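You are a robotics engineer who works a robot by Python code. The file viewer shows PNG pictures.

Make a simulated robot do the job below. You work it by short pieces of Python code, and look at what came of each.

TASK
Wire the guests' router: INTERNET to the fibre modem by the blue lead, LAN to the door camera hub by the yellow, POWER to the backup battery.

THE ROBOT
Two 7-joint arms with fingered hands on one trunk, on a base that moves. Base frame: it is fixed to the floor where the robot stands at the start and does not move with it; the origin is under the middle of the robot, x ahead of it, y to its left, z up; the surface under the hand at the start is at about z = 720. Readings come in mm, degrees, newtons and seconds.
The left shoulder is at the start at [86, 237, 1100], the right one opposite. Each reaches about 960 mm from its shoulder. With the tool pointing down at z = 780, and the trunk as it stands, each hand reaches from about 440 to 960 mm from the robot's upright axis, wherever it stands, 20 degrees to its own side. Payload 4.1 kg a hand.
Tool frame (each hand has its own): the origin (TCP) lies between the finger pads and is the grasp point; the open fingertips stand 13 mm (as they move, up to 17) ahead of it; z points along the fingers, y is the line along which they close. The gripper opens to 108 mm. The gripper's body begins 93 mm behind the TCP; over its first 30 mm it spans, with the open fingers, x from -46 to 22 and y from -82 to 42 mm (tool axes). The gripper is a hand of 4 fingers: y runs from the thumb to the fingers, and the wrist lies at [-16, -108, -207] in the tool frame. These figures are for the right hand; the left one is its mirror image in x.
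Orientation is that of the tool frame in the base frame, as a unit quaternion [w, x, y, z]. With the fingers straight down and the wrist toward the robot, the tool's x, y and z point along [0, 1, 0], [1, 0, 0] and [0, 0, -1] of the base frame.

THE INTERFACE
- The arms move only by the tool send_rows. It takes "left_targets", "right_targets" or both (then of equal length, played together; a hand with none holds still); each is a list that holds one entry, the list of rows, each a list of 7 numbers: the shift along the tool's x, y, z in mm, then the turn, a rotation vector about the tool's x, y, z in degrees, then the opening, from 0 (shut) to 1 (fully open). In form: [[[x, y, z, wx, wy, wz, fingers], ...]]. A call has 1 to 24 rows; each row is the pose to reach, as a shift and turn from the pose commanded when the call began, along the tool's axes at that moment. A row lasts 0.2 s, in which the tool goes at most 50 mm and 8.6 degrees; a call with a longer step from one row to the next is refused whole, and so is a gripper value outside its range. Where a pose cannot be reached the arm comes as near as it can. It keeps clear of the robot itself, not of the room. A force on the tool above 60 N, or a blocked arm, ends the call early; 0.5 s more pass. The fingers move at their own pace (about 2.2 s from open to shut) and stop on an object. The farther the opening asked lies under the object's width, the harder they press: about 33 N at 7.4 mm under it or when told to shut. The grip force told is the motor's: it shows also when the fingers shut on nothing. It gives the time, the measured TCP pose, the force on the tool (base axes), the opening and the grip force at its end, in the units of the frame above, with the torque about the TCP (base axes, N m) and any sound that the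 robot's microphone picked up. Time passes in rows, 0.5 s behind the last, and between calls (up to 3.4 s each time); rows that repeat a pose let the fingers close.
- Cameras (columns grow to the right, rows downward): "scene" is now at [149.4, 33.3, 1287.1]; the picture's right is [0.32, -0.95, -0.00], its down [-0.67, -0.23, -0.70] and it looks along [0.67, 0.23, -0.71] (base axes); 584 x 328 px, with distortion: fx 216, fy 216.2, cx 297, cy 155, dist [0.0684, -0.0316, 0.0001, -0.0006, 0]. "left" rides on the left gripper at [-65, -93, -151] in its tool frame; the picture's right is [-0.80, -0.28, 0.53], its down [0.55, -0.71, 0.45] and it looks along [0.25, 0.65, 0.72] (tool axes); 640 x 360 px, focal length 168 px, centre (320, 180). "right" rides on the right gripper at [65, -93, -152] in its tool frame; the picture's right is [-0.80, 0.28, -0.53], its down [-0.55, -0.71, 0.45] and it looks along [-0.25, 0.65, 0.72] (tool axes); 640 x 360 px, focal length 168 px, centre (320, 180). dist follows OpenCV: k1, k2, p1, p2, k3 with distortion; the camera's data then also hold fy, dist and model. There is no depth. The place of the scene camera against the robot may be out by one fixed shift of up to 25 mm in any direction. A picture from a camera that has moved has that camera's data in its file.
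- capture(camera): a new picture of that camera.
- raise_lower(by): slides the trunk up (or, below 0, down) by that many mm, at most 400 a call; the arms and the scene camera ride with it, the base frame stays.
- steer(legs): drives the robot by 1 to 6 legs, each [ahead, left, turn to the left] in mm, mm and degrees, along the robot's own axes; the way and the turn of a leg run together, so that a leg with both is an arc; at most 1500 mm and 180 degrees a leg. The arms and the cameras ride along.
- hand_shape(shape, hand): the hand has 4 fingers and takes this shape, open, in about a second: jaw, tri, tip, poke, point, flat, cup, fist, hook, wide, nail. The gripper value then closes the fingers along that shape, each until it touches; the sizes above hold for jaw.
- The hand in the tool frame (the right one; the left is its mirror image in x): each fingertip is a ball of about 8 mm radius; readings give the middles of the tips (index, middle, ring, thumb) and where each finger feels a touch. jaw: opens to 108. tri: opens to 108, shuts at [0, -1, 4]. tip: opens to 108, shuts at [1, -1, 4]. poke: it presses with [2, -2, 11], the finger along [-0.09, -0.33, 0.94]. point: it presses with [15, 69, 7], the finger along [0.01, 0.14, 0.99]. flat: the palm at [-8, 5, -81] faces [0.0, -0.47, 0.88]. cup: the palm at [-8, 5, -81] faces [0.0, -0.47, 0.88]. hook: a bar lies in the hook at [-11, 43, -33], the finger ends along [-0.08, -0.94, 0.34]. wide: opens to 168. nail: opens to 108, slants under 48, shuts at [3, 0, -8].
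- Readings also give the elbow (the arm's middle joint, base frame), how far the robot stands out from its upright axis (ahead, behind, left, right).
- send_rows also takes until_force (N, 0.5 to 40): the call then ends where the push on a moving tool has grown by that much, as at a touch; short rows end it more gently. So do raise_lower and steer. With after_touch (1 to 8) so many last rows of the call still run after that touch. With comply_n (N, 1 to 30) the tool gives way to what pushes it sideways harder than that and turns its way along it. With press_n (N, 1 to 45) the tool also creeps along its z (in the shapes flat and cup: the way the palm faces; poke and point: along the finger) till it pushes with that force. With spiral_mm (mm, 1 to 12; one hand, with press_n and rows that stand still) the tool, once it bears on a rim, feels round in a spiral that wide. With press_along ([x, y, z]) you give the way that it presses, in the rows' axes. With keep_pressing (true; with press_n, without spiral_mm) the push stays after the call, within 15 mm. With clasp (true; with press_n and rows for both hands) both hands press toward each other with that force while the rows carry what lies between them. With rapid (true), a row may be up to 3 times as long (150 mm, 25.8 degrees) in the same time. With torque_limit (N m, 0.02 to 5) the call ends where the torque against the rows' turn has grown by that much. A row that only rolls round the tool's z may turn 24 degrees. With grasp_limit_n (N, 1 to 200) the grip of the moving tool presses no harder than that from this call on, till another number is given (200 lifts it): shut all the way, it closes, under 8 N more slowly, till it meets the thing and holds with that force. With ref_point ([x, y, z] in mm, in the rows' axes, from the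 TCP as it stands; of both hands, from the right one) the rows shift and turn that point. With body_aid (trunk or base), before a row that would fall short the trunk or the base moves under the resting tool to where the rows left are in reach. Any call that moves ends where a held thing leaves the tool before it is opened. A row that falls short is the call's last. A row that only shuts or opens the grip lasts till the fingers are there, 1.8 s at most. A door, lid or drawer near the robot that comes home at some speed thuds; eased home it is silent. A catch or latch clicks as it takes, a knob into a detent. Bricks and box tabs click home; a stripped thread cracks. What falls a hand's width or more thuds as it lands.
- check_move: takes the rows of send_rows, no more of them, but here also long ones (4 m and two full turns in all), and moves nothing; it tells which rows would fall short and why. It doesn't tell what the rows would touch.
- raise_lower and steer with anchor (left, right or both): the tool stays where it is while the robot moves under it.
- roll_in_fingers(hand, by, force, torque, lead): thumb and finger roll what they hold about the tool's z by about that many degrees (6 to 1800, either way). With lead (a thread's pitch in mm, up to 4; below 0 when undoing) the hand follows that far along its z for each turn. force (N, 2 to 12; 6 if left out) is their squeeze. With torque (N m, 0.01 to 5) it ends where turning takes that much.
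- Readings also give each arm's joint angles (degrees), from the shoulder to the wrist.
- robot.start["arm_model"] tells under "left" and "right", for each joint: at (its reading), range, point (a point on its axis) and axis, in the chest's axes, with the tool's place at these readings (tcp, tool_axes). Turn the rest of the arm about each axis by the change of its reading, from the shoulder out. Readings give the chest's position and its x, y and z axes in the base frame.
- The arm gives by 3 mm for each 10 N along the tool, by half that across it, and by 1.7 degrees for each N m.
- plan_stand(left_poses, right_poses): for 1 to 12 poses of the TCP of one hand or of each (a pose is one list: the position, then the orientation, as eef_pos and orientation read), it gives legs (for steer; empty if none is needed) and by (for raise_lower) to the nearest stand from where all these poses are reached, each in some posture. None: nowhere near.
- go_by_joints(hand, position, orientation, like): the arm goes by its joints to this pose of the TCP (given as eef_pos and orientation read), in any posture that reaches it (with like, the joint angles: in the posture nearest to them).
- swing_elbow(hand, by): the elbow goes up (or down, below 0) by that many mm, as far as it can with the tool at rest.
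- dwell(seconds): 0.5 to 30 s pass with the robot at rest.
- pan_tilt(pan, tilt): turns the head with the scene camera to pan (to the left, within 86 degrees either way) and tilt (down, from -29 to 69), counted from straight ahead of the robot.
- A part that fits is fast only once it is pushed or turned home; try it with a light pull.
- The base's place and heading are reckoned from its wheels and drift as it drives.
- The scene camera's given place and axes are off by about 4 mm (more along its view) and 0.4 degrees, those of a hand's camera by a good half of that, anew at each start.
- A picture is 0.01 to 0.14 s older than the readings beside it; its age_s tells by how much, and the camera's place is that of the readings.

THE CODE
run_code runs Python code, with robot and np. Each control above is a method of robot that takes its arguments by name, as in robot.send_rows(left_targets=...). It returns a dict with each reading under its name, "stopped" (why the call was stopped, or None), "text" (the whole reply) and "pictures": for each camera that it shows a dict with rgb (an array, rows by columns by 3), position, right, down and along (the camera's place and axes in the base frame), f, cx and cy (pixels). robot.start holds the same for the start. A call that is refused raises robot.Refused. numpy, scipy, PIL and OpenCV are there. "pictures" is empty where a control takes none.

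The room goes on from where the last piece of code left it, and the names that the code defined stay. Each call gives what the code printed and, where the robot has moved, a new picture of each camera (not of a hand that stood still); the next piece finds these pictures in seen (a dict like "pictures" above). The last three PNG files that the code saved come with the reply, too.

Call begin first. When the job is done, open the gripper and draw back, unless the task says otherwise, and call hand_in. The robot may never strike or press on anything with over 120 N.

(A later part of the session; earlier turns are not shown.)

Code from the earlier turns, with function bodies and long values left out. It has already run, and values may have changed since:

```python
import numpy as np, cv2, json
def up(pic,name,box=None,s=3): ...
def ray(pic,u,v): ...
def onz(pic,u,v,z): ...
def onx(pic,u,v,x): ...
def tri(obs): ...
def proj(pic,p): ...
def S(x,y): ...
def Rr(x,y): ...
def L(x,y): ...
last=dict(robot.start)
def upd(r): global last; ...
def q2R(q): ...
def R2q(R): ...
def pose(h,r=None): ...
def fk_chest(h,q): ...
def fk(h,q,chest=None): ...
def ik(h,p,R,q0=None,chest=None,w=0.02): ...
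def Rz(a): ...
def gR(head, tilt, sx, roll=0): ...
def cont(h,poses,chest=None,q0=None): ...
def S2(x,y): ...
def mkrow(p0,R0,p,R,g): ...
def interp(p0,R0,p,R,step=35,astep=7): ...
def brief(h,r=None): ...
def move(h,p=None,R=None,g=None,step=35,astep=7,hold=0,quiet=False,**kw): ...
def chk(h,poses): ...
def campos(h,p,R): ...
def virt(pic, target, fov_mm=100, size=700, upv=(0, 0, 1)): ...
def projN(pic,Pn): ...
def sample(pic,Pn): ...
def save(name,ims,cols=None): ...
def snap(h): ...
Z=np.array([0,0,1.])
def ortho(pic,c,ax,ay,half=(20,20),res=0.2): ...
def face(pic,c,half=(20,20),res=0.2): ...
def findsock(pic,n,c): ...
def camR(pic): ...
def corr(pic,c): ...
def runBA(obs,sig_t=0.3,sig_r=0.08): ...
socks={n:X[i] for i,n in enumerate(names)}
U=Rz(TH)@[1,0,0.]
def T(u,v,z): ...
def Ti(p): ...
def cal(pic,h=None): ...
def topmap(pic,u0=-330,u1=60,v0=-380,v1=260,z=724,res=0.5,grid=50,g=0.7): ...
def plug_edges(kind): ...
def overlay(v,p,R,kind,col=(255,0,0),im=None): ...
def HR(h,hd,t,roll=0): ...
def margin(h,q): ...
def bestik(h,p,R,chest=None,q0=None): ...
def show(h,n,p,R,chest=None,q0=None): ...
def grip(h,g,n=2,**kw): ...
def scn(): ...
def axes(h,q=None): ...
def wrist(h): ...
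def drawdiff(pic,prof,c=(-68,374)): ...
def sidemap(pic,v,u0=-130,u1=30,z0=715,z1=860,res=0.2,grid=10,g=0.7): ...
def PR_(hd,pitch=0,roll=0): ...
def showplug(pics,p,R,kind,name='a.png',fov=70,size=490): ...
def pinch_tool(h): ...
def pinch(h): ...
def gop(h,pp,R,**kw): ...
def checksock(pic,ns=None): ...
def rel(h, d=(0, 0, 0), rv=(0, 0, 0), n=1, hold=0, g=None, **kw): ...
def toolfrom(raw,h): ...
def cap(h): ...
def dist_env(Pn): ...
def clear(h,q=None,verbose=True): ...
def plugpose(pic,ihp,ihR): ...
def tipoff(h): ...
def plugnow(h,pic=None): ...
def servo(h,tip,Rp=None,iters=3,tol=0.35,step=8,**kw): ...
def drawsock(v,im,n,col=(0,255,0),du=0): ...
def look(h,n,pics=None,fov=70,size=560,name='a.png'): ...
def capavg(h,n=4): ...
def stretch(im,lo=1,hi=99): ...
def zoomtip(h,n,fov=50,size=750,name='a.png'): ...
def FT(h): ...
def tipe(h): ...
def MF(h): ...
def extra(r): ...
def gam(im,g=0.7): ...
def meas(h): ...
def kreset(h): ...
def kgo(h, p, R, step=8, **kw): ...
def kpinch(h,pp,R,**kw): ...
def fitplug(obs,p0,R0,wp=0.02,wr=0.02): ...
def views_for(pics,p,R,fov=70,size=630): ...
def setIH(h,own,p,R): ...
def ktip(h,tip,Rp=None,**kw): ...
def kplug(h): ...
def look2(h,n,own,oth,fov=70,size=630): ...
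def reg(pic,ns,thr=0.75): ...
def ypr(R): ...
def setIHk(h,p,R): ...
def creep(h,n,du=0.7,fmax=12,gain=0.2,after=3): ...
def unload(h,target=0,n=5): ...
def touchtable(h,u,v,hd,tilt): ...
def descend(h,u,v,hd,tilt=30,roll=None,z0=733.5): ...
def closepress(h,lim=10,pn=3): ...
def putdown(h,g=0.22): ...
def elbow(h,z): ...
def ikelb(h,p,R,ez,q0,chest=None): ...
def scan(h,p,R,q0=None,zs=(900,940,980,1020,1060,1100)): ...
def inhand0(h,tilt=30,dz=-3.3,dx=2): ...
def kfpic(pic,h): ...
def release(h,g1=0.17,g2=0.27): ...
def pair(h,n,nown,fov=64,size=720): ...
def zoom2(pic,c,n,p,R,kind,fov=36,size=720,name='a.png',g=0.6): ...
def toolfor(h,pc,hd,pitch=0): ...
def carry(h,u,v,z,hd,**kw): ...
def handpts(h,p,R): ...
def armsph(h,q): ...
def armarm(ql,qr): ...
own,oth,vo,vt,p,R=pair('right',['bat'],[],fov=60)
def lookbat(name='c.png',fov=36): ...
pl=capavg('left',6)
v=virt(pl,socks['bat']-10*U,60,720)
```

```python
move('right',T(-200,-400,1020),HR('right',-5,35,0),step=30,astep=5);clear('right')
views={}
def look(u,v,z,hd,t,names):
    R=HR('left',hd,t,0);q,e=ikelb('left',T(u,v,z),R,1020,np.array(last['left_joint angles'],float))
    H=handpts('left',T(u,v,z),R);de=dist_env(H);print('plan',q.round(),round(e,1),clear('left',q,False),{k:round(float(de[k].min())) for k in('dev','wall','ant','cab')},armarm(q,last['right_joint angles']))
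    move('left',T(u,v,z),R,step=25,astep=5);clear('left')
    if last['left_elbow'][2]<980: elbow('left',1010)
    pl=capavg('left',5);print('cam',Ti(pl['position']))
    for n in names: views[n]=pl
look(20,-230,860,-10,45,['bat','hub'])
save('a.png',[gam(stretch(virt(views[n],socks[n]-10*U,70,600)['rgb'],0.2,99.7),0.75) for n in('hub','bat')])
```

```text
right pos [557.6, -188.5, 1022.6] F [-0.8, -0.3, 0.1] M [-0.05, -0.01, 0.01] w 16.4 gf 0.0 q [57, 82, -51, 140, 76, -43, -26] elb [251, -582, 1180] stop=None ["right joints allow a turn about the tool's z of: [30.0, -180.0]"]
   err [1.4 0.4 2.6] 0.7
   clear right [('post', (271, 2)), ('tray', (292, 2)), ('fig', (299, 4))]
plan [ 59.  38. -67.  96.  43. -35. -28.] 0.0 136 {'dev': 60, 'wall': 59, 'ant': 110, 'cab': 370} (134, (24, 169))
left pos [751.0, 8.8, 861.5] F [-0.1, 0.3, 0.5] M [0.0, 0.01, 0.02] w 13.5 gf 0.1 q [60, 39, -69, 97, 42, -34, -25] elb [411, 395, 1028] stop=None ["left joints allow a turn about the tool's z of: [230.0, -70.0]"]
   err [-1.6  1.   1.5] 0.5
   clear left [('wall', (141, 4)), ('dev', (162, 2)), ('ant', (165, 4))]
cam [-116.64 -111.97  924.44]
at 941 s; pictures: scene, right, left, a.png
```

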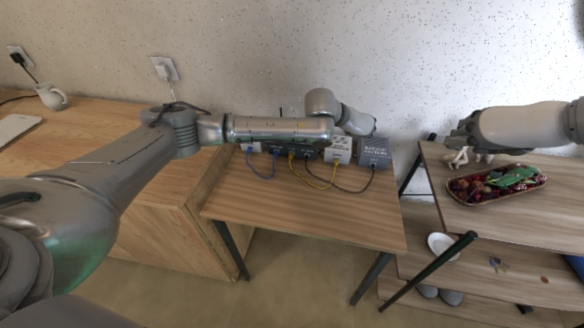

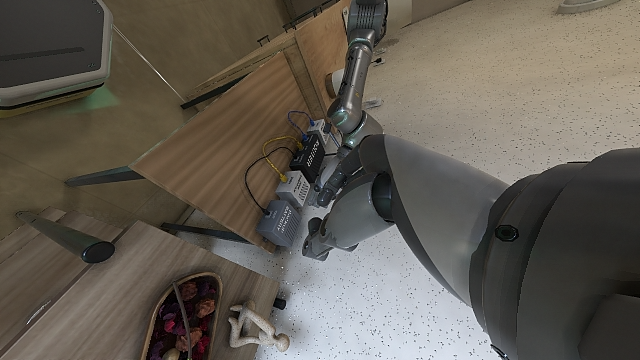

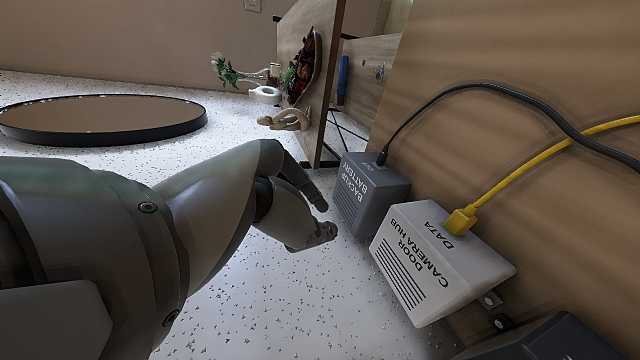

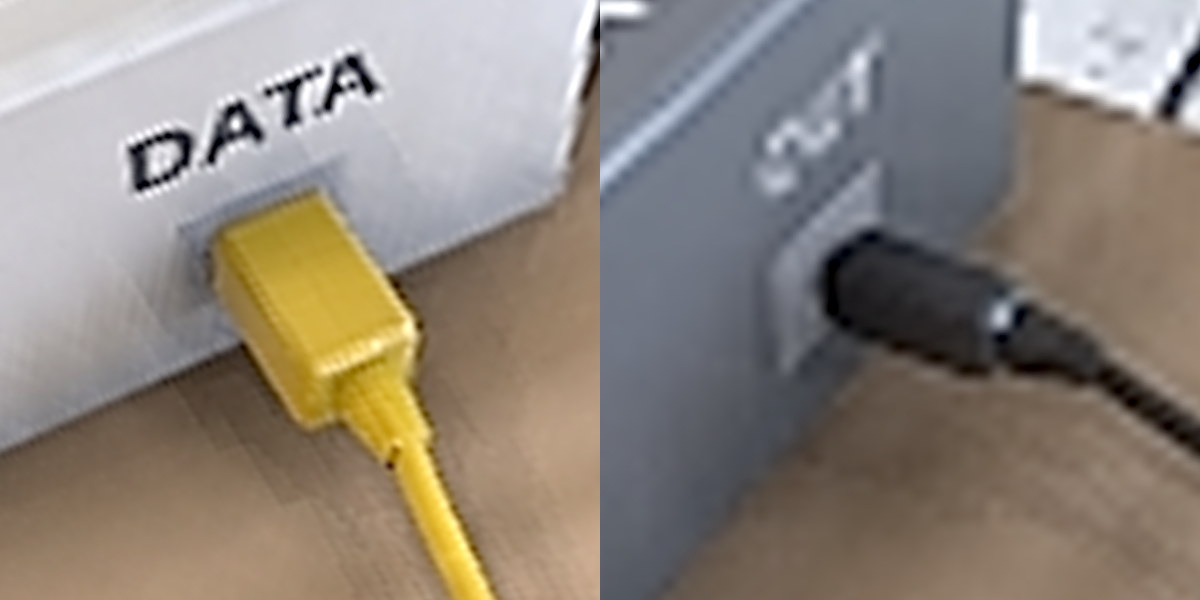

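```python
look(10,-150,870,-10,35,['pow','lan'])
look(0,-60,875,-8,35,['inet'])
look(0,40,875,-8,35,['modem'])
print(list(socks))
save('a.png',[gam(stretch(virt(views[n],socks[n]-10*U,70,480)['rgb'],0.2,99.7),0.75) for n in('modem','inet','lan','pow','hub','bat')],3)
ims=[]
for n in('modem','inet','lan','pow','hub','bat'):
    pic=reg(views[n],[]) if False else views[n]
    kind='dc' if n in('pow','bat') else 'net'
    v=virt(pic,socks[n]-10*U,70,480);L=22 if kind=='dc' else 23
    ims.append(overlay(v,socks[n]-L/2*U,PR_(0),kind))
save('b.png',ims,3)
```

```text
plan [ 54.  44. -54. 100.  65. -47. -43.] 0.0 123 {'dev': 70, 'wall': 61, 'ant': 62, 'cab': 324} (182, (29, 169))
left pos [733.3, 85.0, 868.2] F [0.6, 0.8, 0.5] M [0.0, -0.01, -0.01] w 13.5 gf 0.2 q [65, 50, -72, 102, 66, -33, -34] elb [401, 449, 1090] stop=None ["left joints allow a turn about the tool's z of: [230.0, -130.0]"]
   err [ 0.8 -0.9 -1.8] 0.2
   clear left [('wall', (126, 4)), ('ant', (155, 4)), ('dev', (184, 2))]
cam [-113.69  -33.81  955.79]
plan [ 47.  53. -46. 106.  70. -48. -49.] 0.0 136 {'dev': 75, 'wall': 74, 'ant': 61, 'cab': 251} (249, (24, 124))
left pos [712.2, 174.8, 876.1] F [-0.5, -0.1, -0.1] M [-0.01, 0.01, 0.02] w 13.5 gf 0.0 q [62, 62, -71, 108, 73, -30, -40] elb [354, 509, 1115] stop=None ["left joints allow a turn about the tool's z of: [220.0, -150.0]"]
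   err [1.2 0.9 1.1] 0.5
   clear left [('wall', (137, 4)), ('ant', (170, 4)), ('diff', (194, 12))]
cam [-125.43   54.48  963.71]
plan [ 38.  59. -34. 105.  82. -52. -63.] 0.0 136 {'dev': 75, 'wall': 74, 'ant': 59, 'cab': 161} (339, (24, 124))
left pos [697.3, 271.2, 876.3] F [0.0, -0.7, -0.4] M [-0.06, 0.01, -0.02] w 13.5 gf 0.0 q [59, 72, -69, 107, 92, -29, -60] elb [304, 553, 1139] stop=None ["left joints allow a turn about the tool's z of: [220.0, -10.0]"]
   err [-0.9 -1.8  1.3] 0.3
   clear left [('wall', (141, 4)), ('diff', (169, 2)), ('cab', (170, 2))]
cam [-128.18  151.01  963.3 ]
['modem', 'inet', 'lan', 'pow', 'hub', 'bat']
at 945 s; pictures: scene, left, a.png, b.png
```

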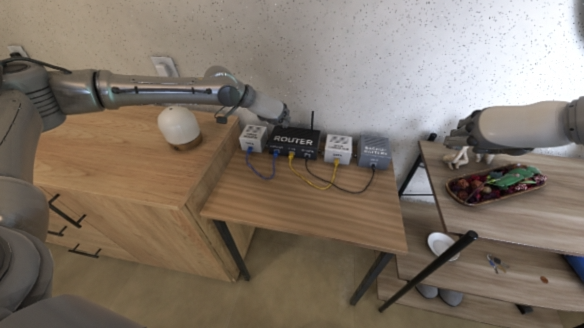

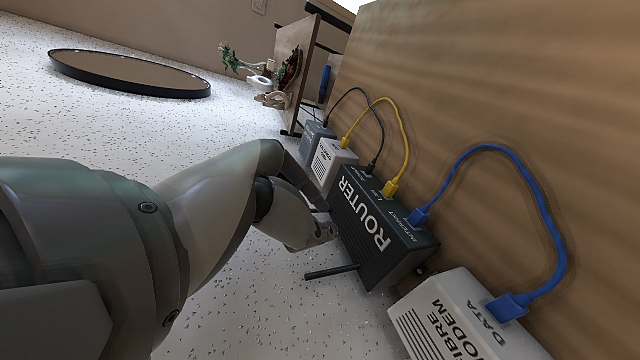

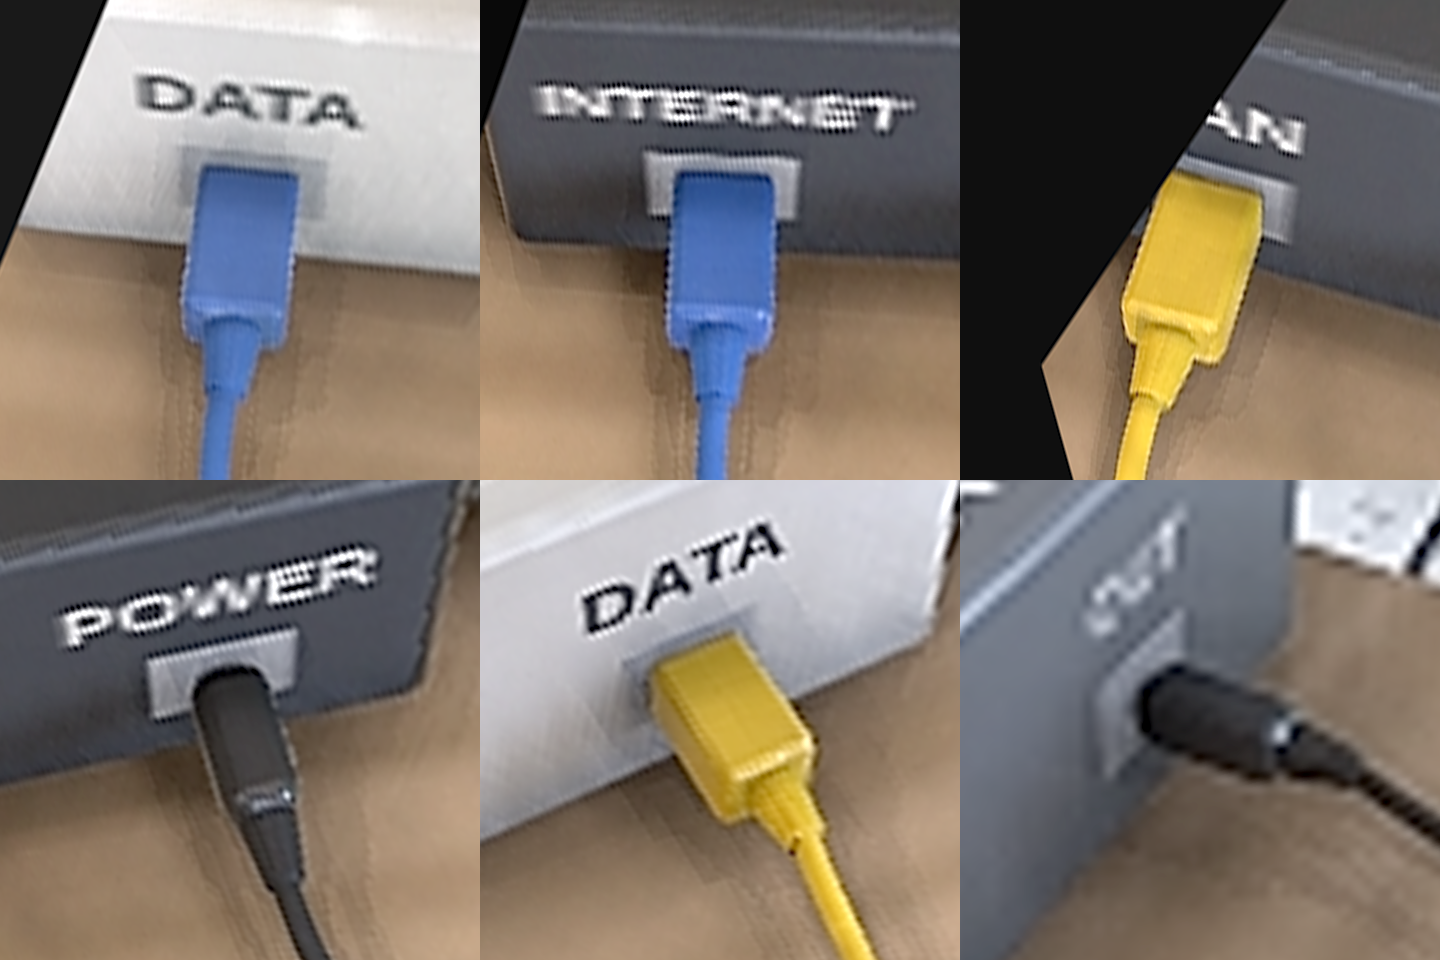

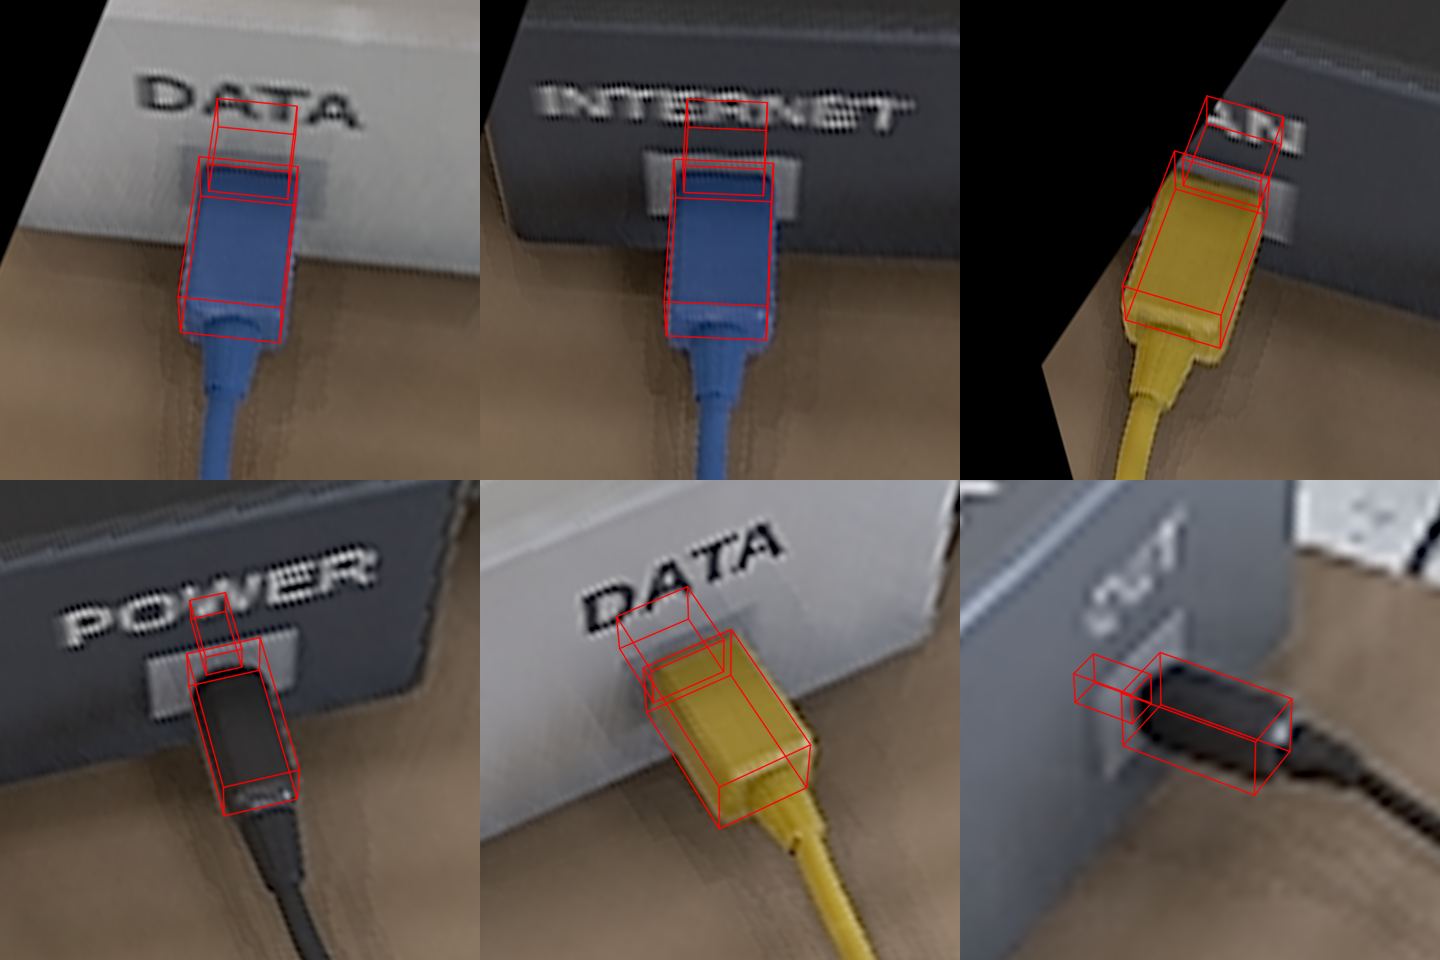

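```python
for (u,v,z,hd,t) in [(-10,-110,850,-35,30),(0,-140,840,-30,30),(0,-330,850,-30,30),(0,-300,840,-30,30)]:
    R=HR('left',hd,t,0);p=T(u,v,z)
    for ez in (1050,1100):
        q,e=ikelb('left',p,R,ez,np.array(last['left_joint angles'],float))
        H=handpts('left',p,R);de=dist_env(H)
        print((u,v,z,hd,t),'cam',Ti(p+R@np.array([-65,-93,-151.])).round(),q.round(),round(e,1),{k:round(float(de[k].min())) for k in('dev','wall','ant')},armarm(q,last['right_joint angles']),end='');clear('left',q)
```

```text
(-10, -110, 850, -35, 30) cam [-65.  42. 948.] [ 58.  47. -52.  89. 103. -59. -88.] 0.0 {'dev': 50, 'wall': 53, 'ant': 39} (226, (19, 124))   clear left [('wall', (76, 0)), ('ant', (125, 4)), ('dev', (154, 2))]
(-10, -110, 850, -35, 30) cam [-65.  42. 948.] [ 66.  51. -66.  88. 113. -50. -92.] 0.0 {'dev': 50, 'wall': 53, 'ant': 39} (226, (19, 124))   clear left [('wall', (76, 0)), ('ant', (125, 4)), ('dev', (154, 2))]
(0, -140, 840, -30, 30) cam [-68.   6. 938.] [ 60.  44. -56.  88.  98. -53. -80.] 0.0 {'dev': 40, 'wall': 47, 'ant': 38} (211, (19, 124))   clear left [('wall', (79, 0)), ('ant', (111, 4)), ('dev', (146, 2))]
(0, -140, 840, -30, 30) cam [-68.   6. 938.] [ 68.  48. -70.  88. 109. -44. -84.] 0.0 {'dev': 40, 'wall': 47, 'ant': 38} (211, (19, 124))   clear left [('wall', (79, 0)), ('ant', (111, 4)), ('dev', (146, 2))]
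(0, -330, 850, -30, 30) cam [ -68. -184.  948.] [ 69.  22. -60.  72.  89. -51. -71.] 0.0 {'dev': 50, 'wall': 47, 'ant': 194} (94, (29, 169))   clear left [('wall', (79, 0)), ('dev', (155, 2)), ('ant', (174, 0))]
(0, -330, 850, -30, 30) cam [ -68. -184.  948.] [ 77.  26. -74.  72. 102. -41. -72.] 0.0 {'dev': 50, 'wall': 47, 'ant': 194} (94, (29, 169))   clear left [('wall', (79, 0)), ('dev', (155, 2)), ('ant', (174, 0))]
(0, -300, 840, -30, 30) cam [ -68. -154.  938.] [ 68.  26. -62.  76.  91. -49. -72.] 0.0 {'dev': 40, 'wall': 47, 'ant': 173} (109, (29, 169))   clear left [('wall', (79, 0)), ('dev', (146, 2)), ('ant', (152, 0))]
(0, -300, 840, -30, 30) cam [ -68. -154.  938.] [ 76.  29. -76.  76. 103. -39. -73.] 0.0 {'dev': 40, 'wall': 47, 'ant': 173} (109, (29, 169))   clear left [('wall', (79, 0)), ('dev', (146, 2)), ('ant', (152, 0))]
at 945 s; pictures: none, as the robot has not moved
```

```python
move('left',T(-40,-60,885),HR('left',-15,32,0),step=25,astep=5)
look(-5,-140,850,-33,30,['pow','lan'])
look(-3,-325,850,-33,30,['bat'])
look2=[gam(stretch(virt(views[n],socks[n]-10*U,55,480)['rgb'],0.2,99.7),0.75) for n in('lan','pow','bat')]
save('a.png',look2,3)
```

```text
left pos [670.7, 170.3, 882.5] F [0.6, -0.7, 0.5] M [-0.01, -0.01, 0.02] w 13.5 gf 0.1 q [63, 66, -71, 113, 84, -33, -50] elb [340, 527, 1133] stop=None ["left joints allow a turn about the tool's z of: [220.0, -180.0]"]
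   err [-0.7  1.6 -2.5] 0.3
plan [ 55.  41. -46.  88.  94. -62. -83.] 0.0 76 {'dev': 50, 'wall': 50, 'ant': 46, 'cab': 282} (205, (19, 124))
left pos [715.8, 92.3, 850.5] F [1.0, 0.2, -0.9] M [-0.02, 0.0, 0.01] w 13.5 gf 0.1 q [67, 48, -66, 89, 109, -48, -85] elb [409, 439, 1098] stop=None ["left joints allow a turn about the tool's z of: [210.0, -30.0]"]
   err [-0.5 -1.6  0.5] 0.1
   clear left [('wall', (81, 0)), ('ant', (126, 4)), ('dev', (161, 2))]
cam [-67.13  10.64 951.52]
plan [ 64.  19. -50.  71.  83. -59. -76.] 0.0 74 {'dev': 50, 'wall': 48, 'ant': 190, 'cab': 449} (96, (29, 169))
left pos [743.9, -88.1, 849.8] F [-0.6, 0.6, -0.2] M [-0.02, 0.03, -0.02] w 13.5 gf 0.1 q [76, 26, -72, 73, 102, -44, -76] elb [465, 286, 1097] stop=None ["left joints allow a turn about the tool's z of: [120.0, -20.0]"]
   err [ 1.9  1.2 -0.2] 0.1
   clear left [('wall', (75, 0)), ('dev', (156, 2)), ('ant', (171, 0))]
cam [ -61.94 -172.43  949.12]
at 950 s; pictures: scene, left, a.png
```

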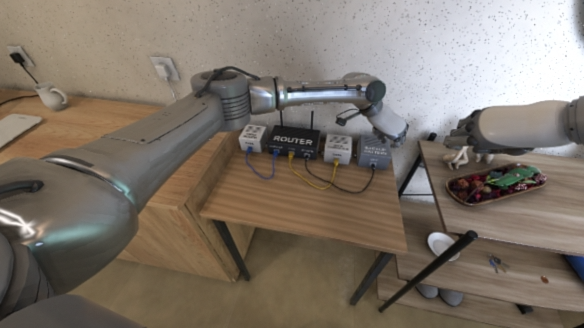

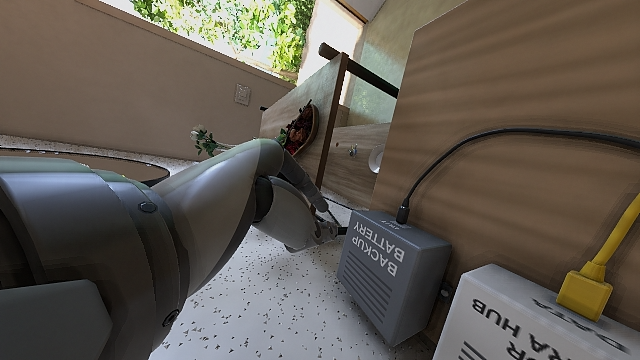

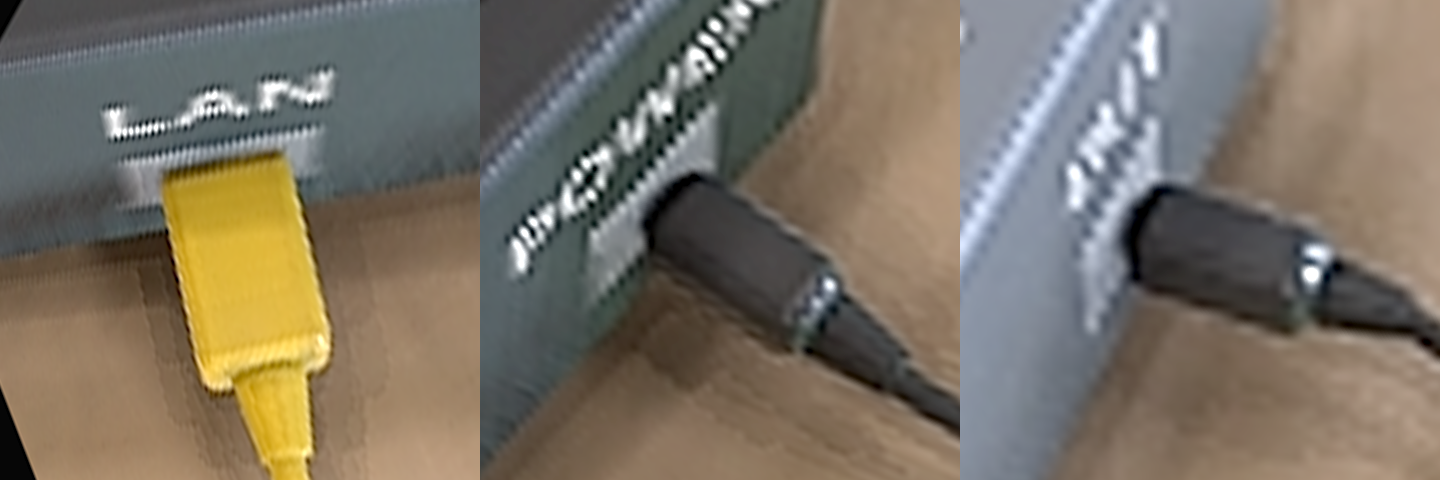

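```python
move('left',T(-80,-200,910),HR('left',-20,30,0),step=25,astep=5);clear('left')
move('left',T(-170,20,980),HR('left',-5,30,0),step=30,astep=5);clear('left')
move('left',T(-200,150,1030),HR('left',0,30,0),step=30,astep=5);clear('left')
for h in('left','right'):
    upd(robot.hand_shape(shape='jaw',hand=h));grip(h,1.0,n=3);brief(h)
upd(robot.dwell(seconds=2))
s1=robot.capture(camera='scene')['pictures']['scene'];s0=robot.start['pictures']['scene']
import cv2
save('a.png',[cv2.resize(np.ascontiguousarray(x['rgb']),None,fx=2,fy=2,interpolation=cv2.INTER_CUBIC) for x in(s0,s1)],1)
```

```text
left pos [648.1, 26.8, 910.7] F [-0.2, -0.1, 0.1] M [-0.02, 0.01, 0.01] w 13.5 gf 0.1 q [74, 53, -78, 114, 74, -36, -31] elb [408, 447, 1142] stop=None ["left joints allow a turn about the tool's z of: [230.0, -170.0]"]
   err [-1.5  2.   0.7] 0.2
   clear left [('wall', (189, 0)), ('diff', (232, 3)), ('ant', (238, 4))]
left pos [533.8, 231.0, 980.1] F [1.4, 0.1, -0.3] M [-0.03, 0.0, 0.01] w 13.5 gf 0.1 q [68, 92, -72, 142, 76, -32, -23] elb [216, 589, 1227] stop=None ["left joints allow a turn about the tool's z of: [180.0, -50.0]"]
   err [ 1.6 -0.4  0.1] 0.2
   clear left [('cab', (285, 2)), ('wall', (301, 4)), ('diff', (313, 4))]
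left pos [485.7, 355.2, 1030.8] F [-0.9, -0.2, 0.6] M [0.01, 0.03, 0.01] w 13.5 gf 0.1 q [72, 114, -71, 140, 116, -32, -58] elb [77, 598, 1296] stop=None ["left joints allow a turn about the tool's z of: [140.0, -10.0]"]
   err [-0.1 -1.3  0.8] 0.5
   clear left [('diff', (299, 4)), ('cab', (308, 2)), ('wall', (338, 4))]
left pos [484.9, 356.3, 1029.1] F [0.7, -0.9, -0.1] M [0.01, -0.01, 0.03] w 106.0 gf 0.1 q [72, 114, -71, 140, 116, -32, -58] elb [77, 598, 1296] stop=None ["left joints allow a turn about the tool's z of: [140.0, -10.0]"]
right pos [559.5, -188.1, 1021.4] F [-0.7, -0.4, 0.0] M [0.02, 0.0, 0.01] w 105.3 gf 0.0 q [58, 82, -51, 140, 77, -43, -26] elb [258, -582, 1181] stop=None ["right joints allow a turn about the tool's z of: [30.0, -180.0]"]
at 962 s; pictures: scene, right, left, a.png
```

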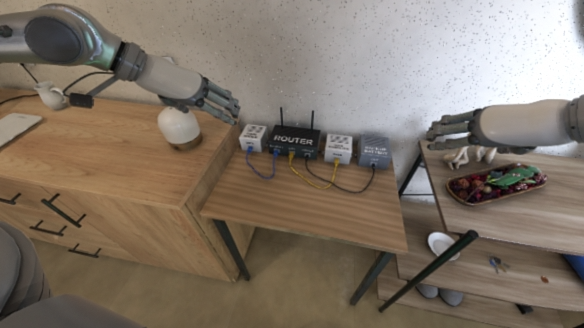

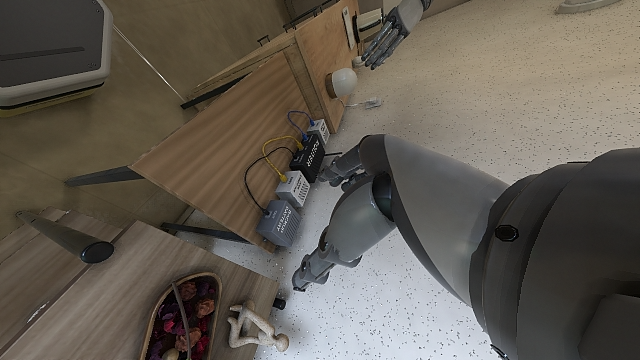

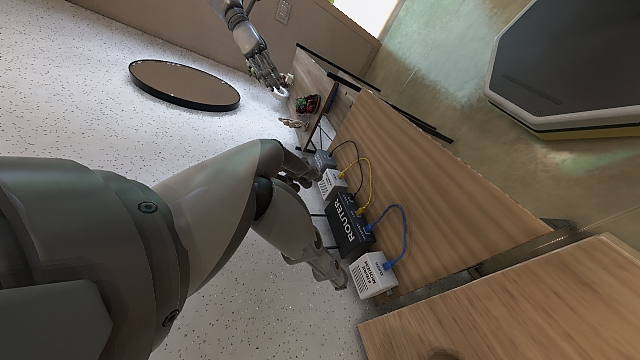

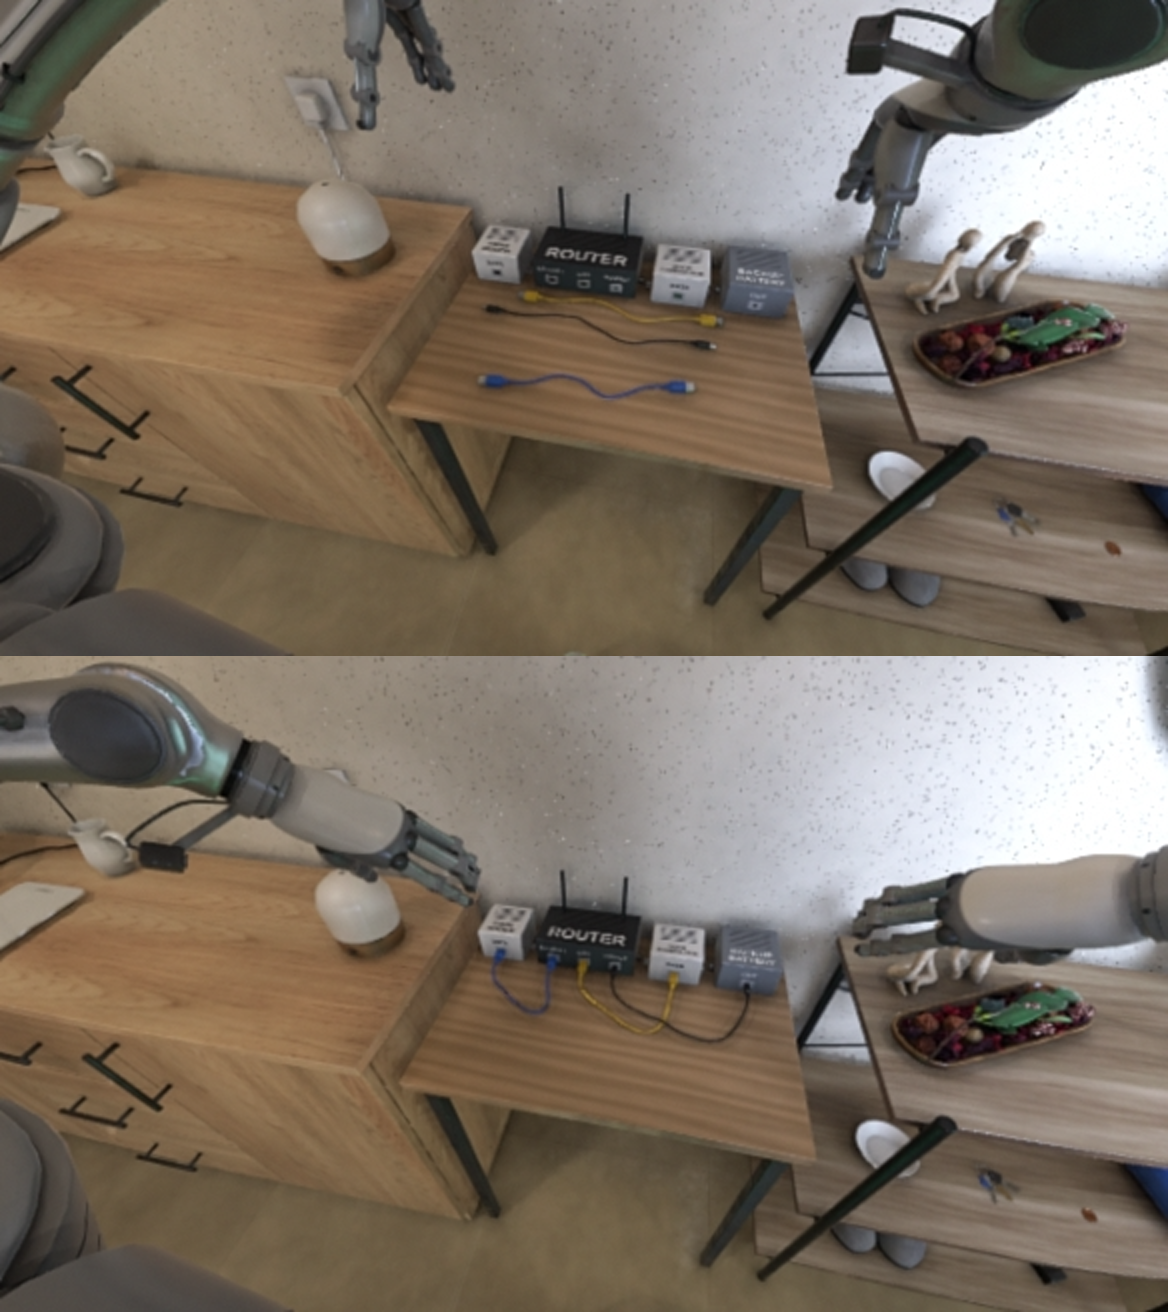

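Request:
hand_in()

```text
Handed in.
```

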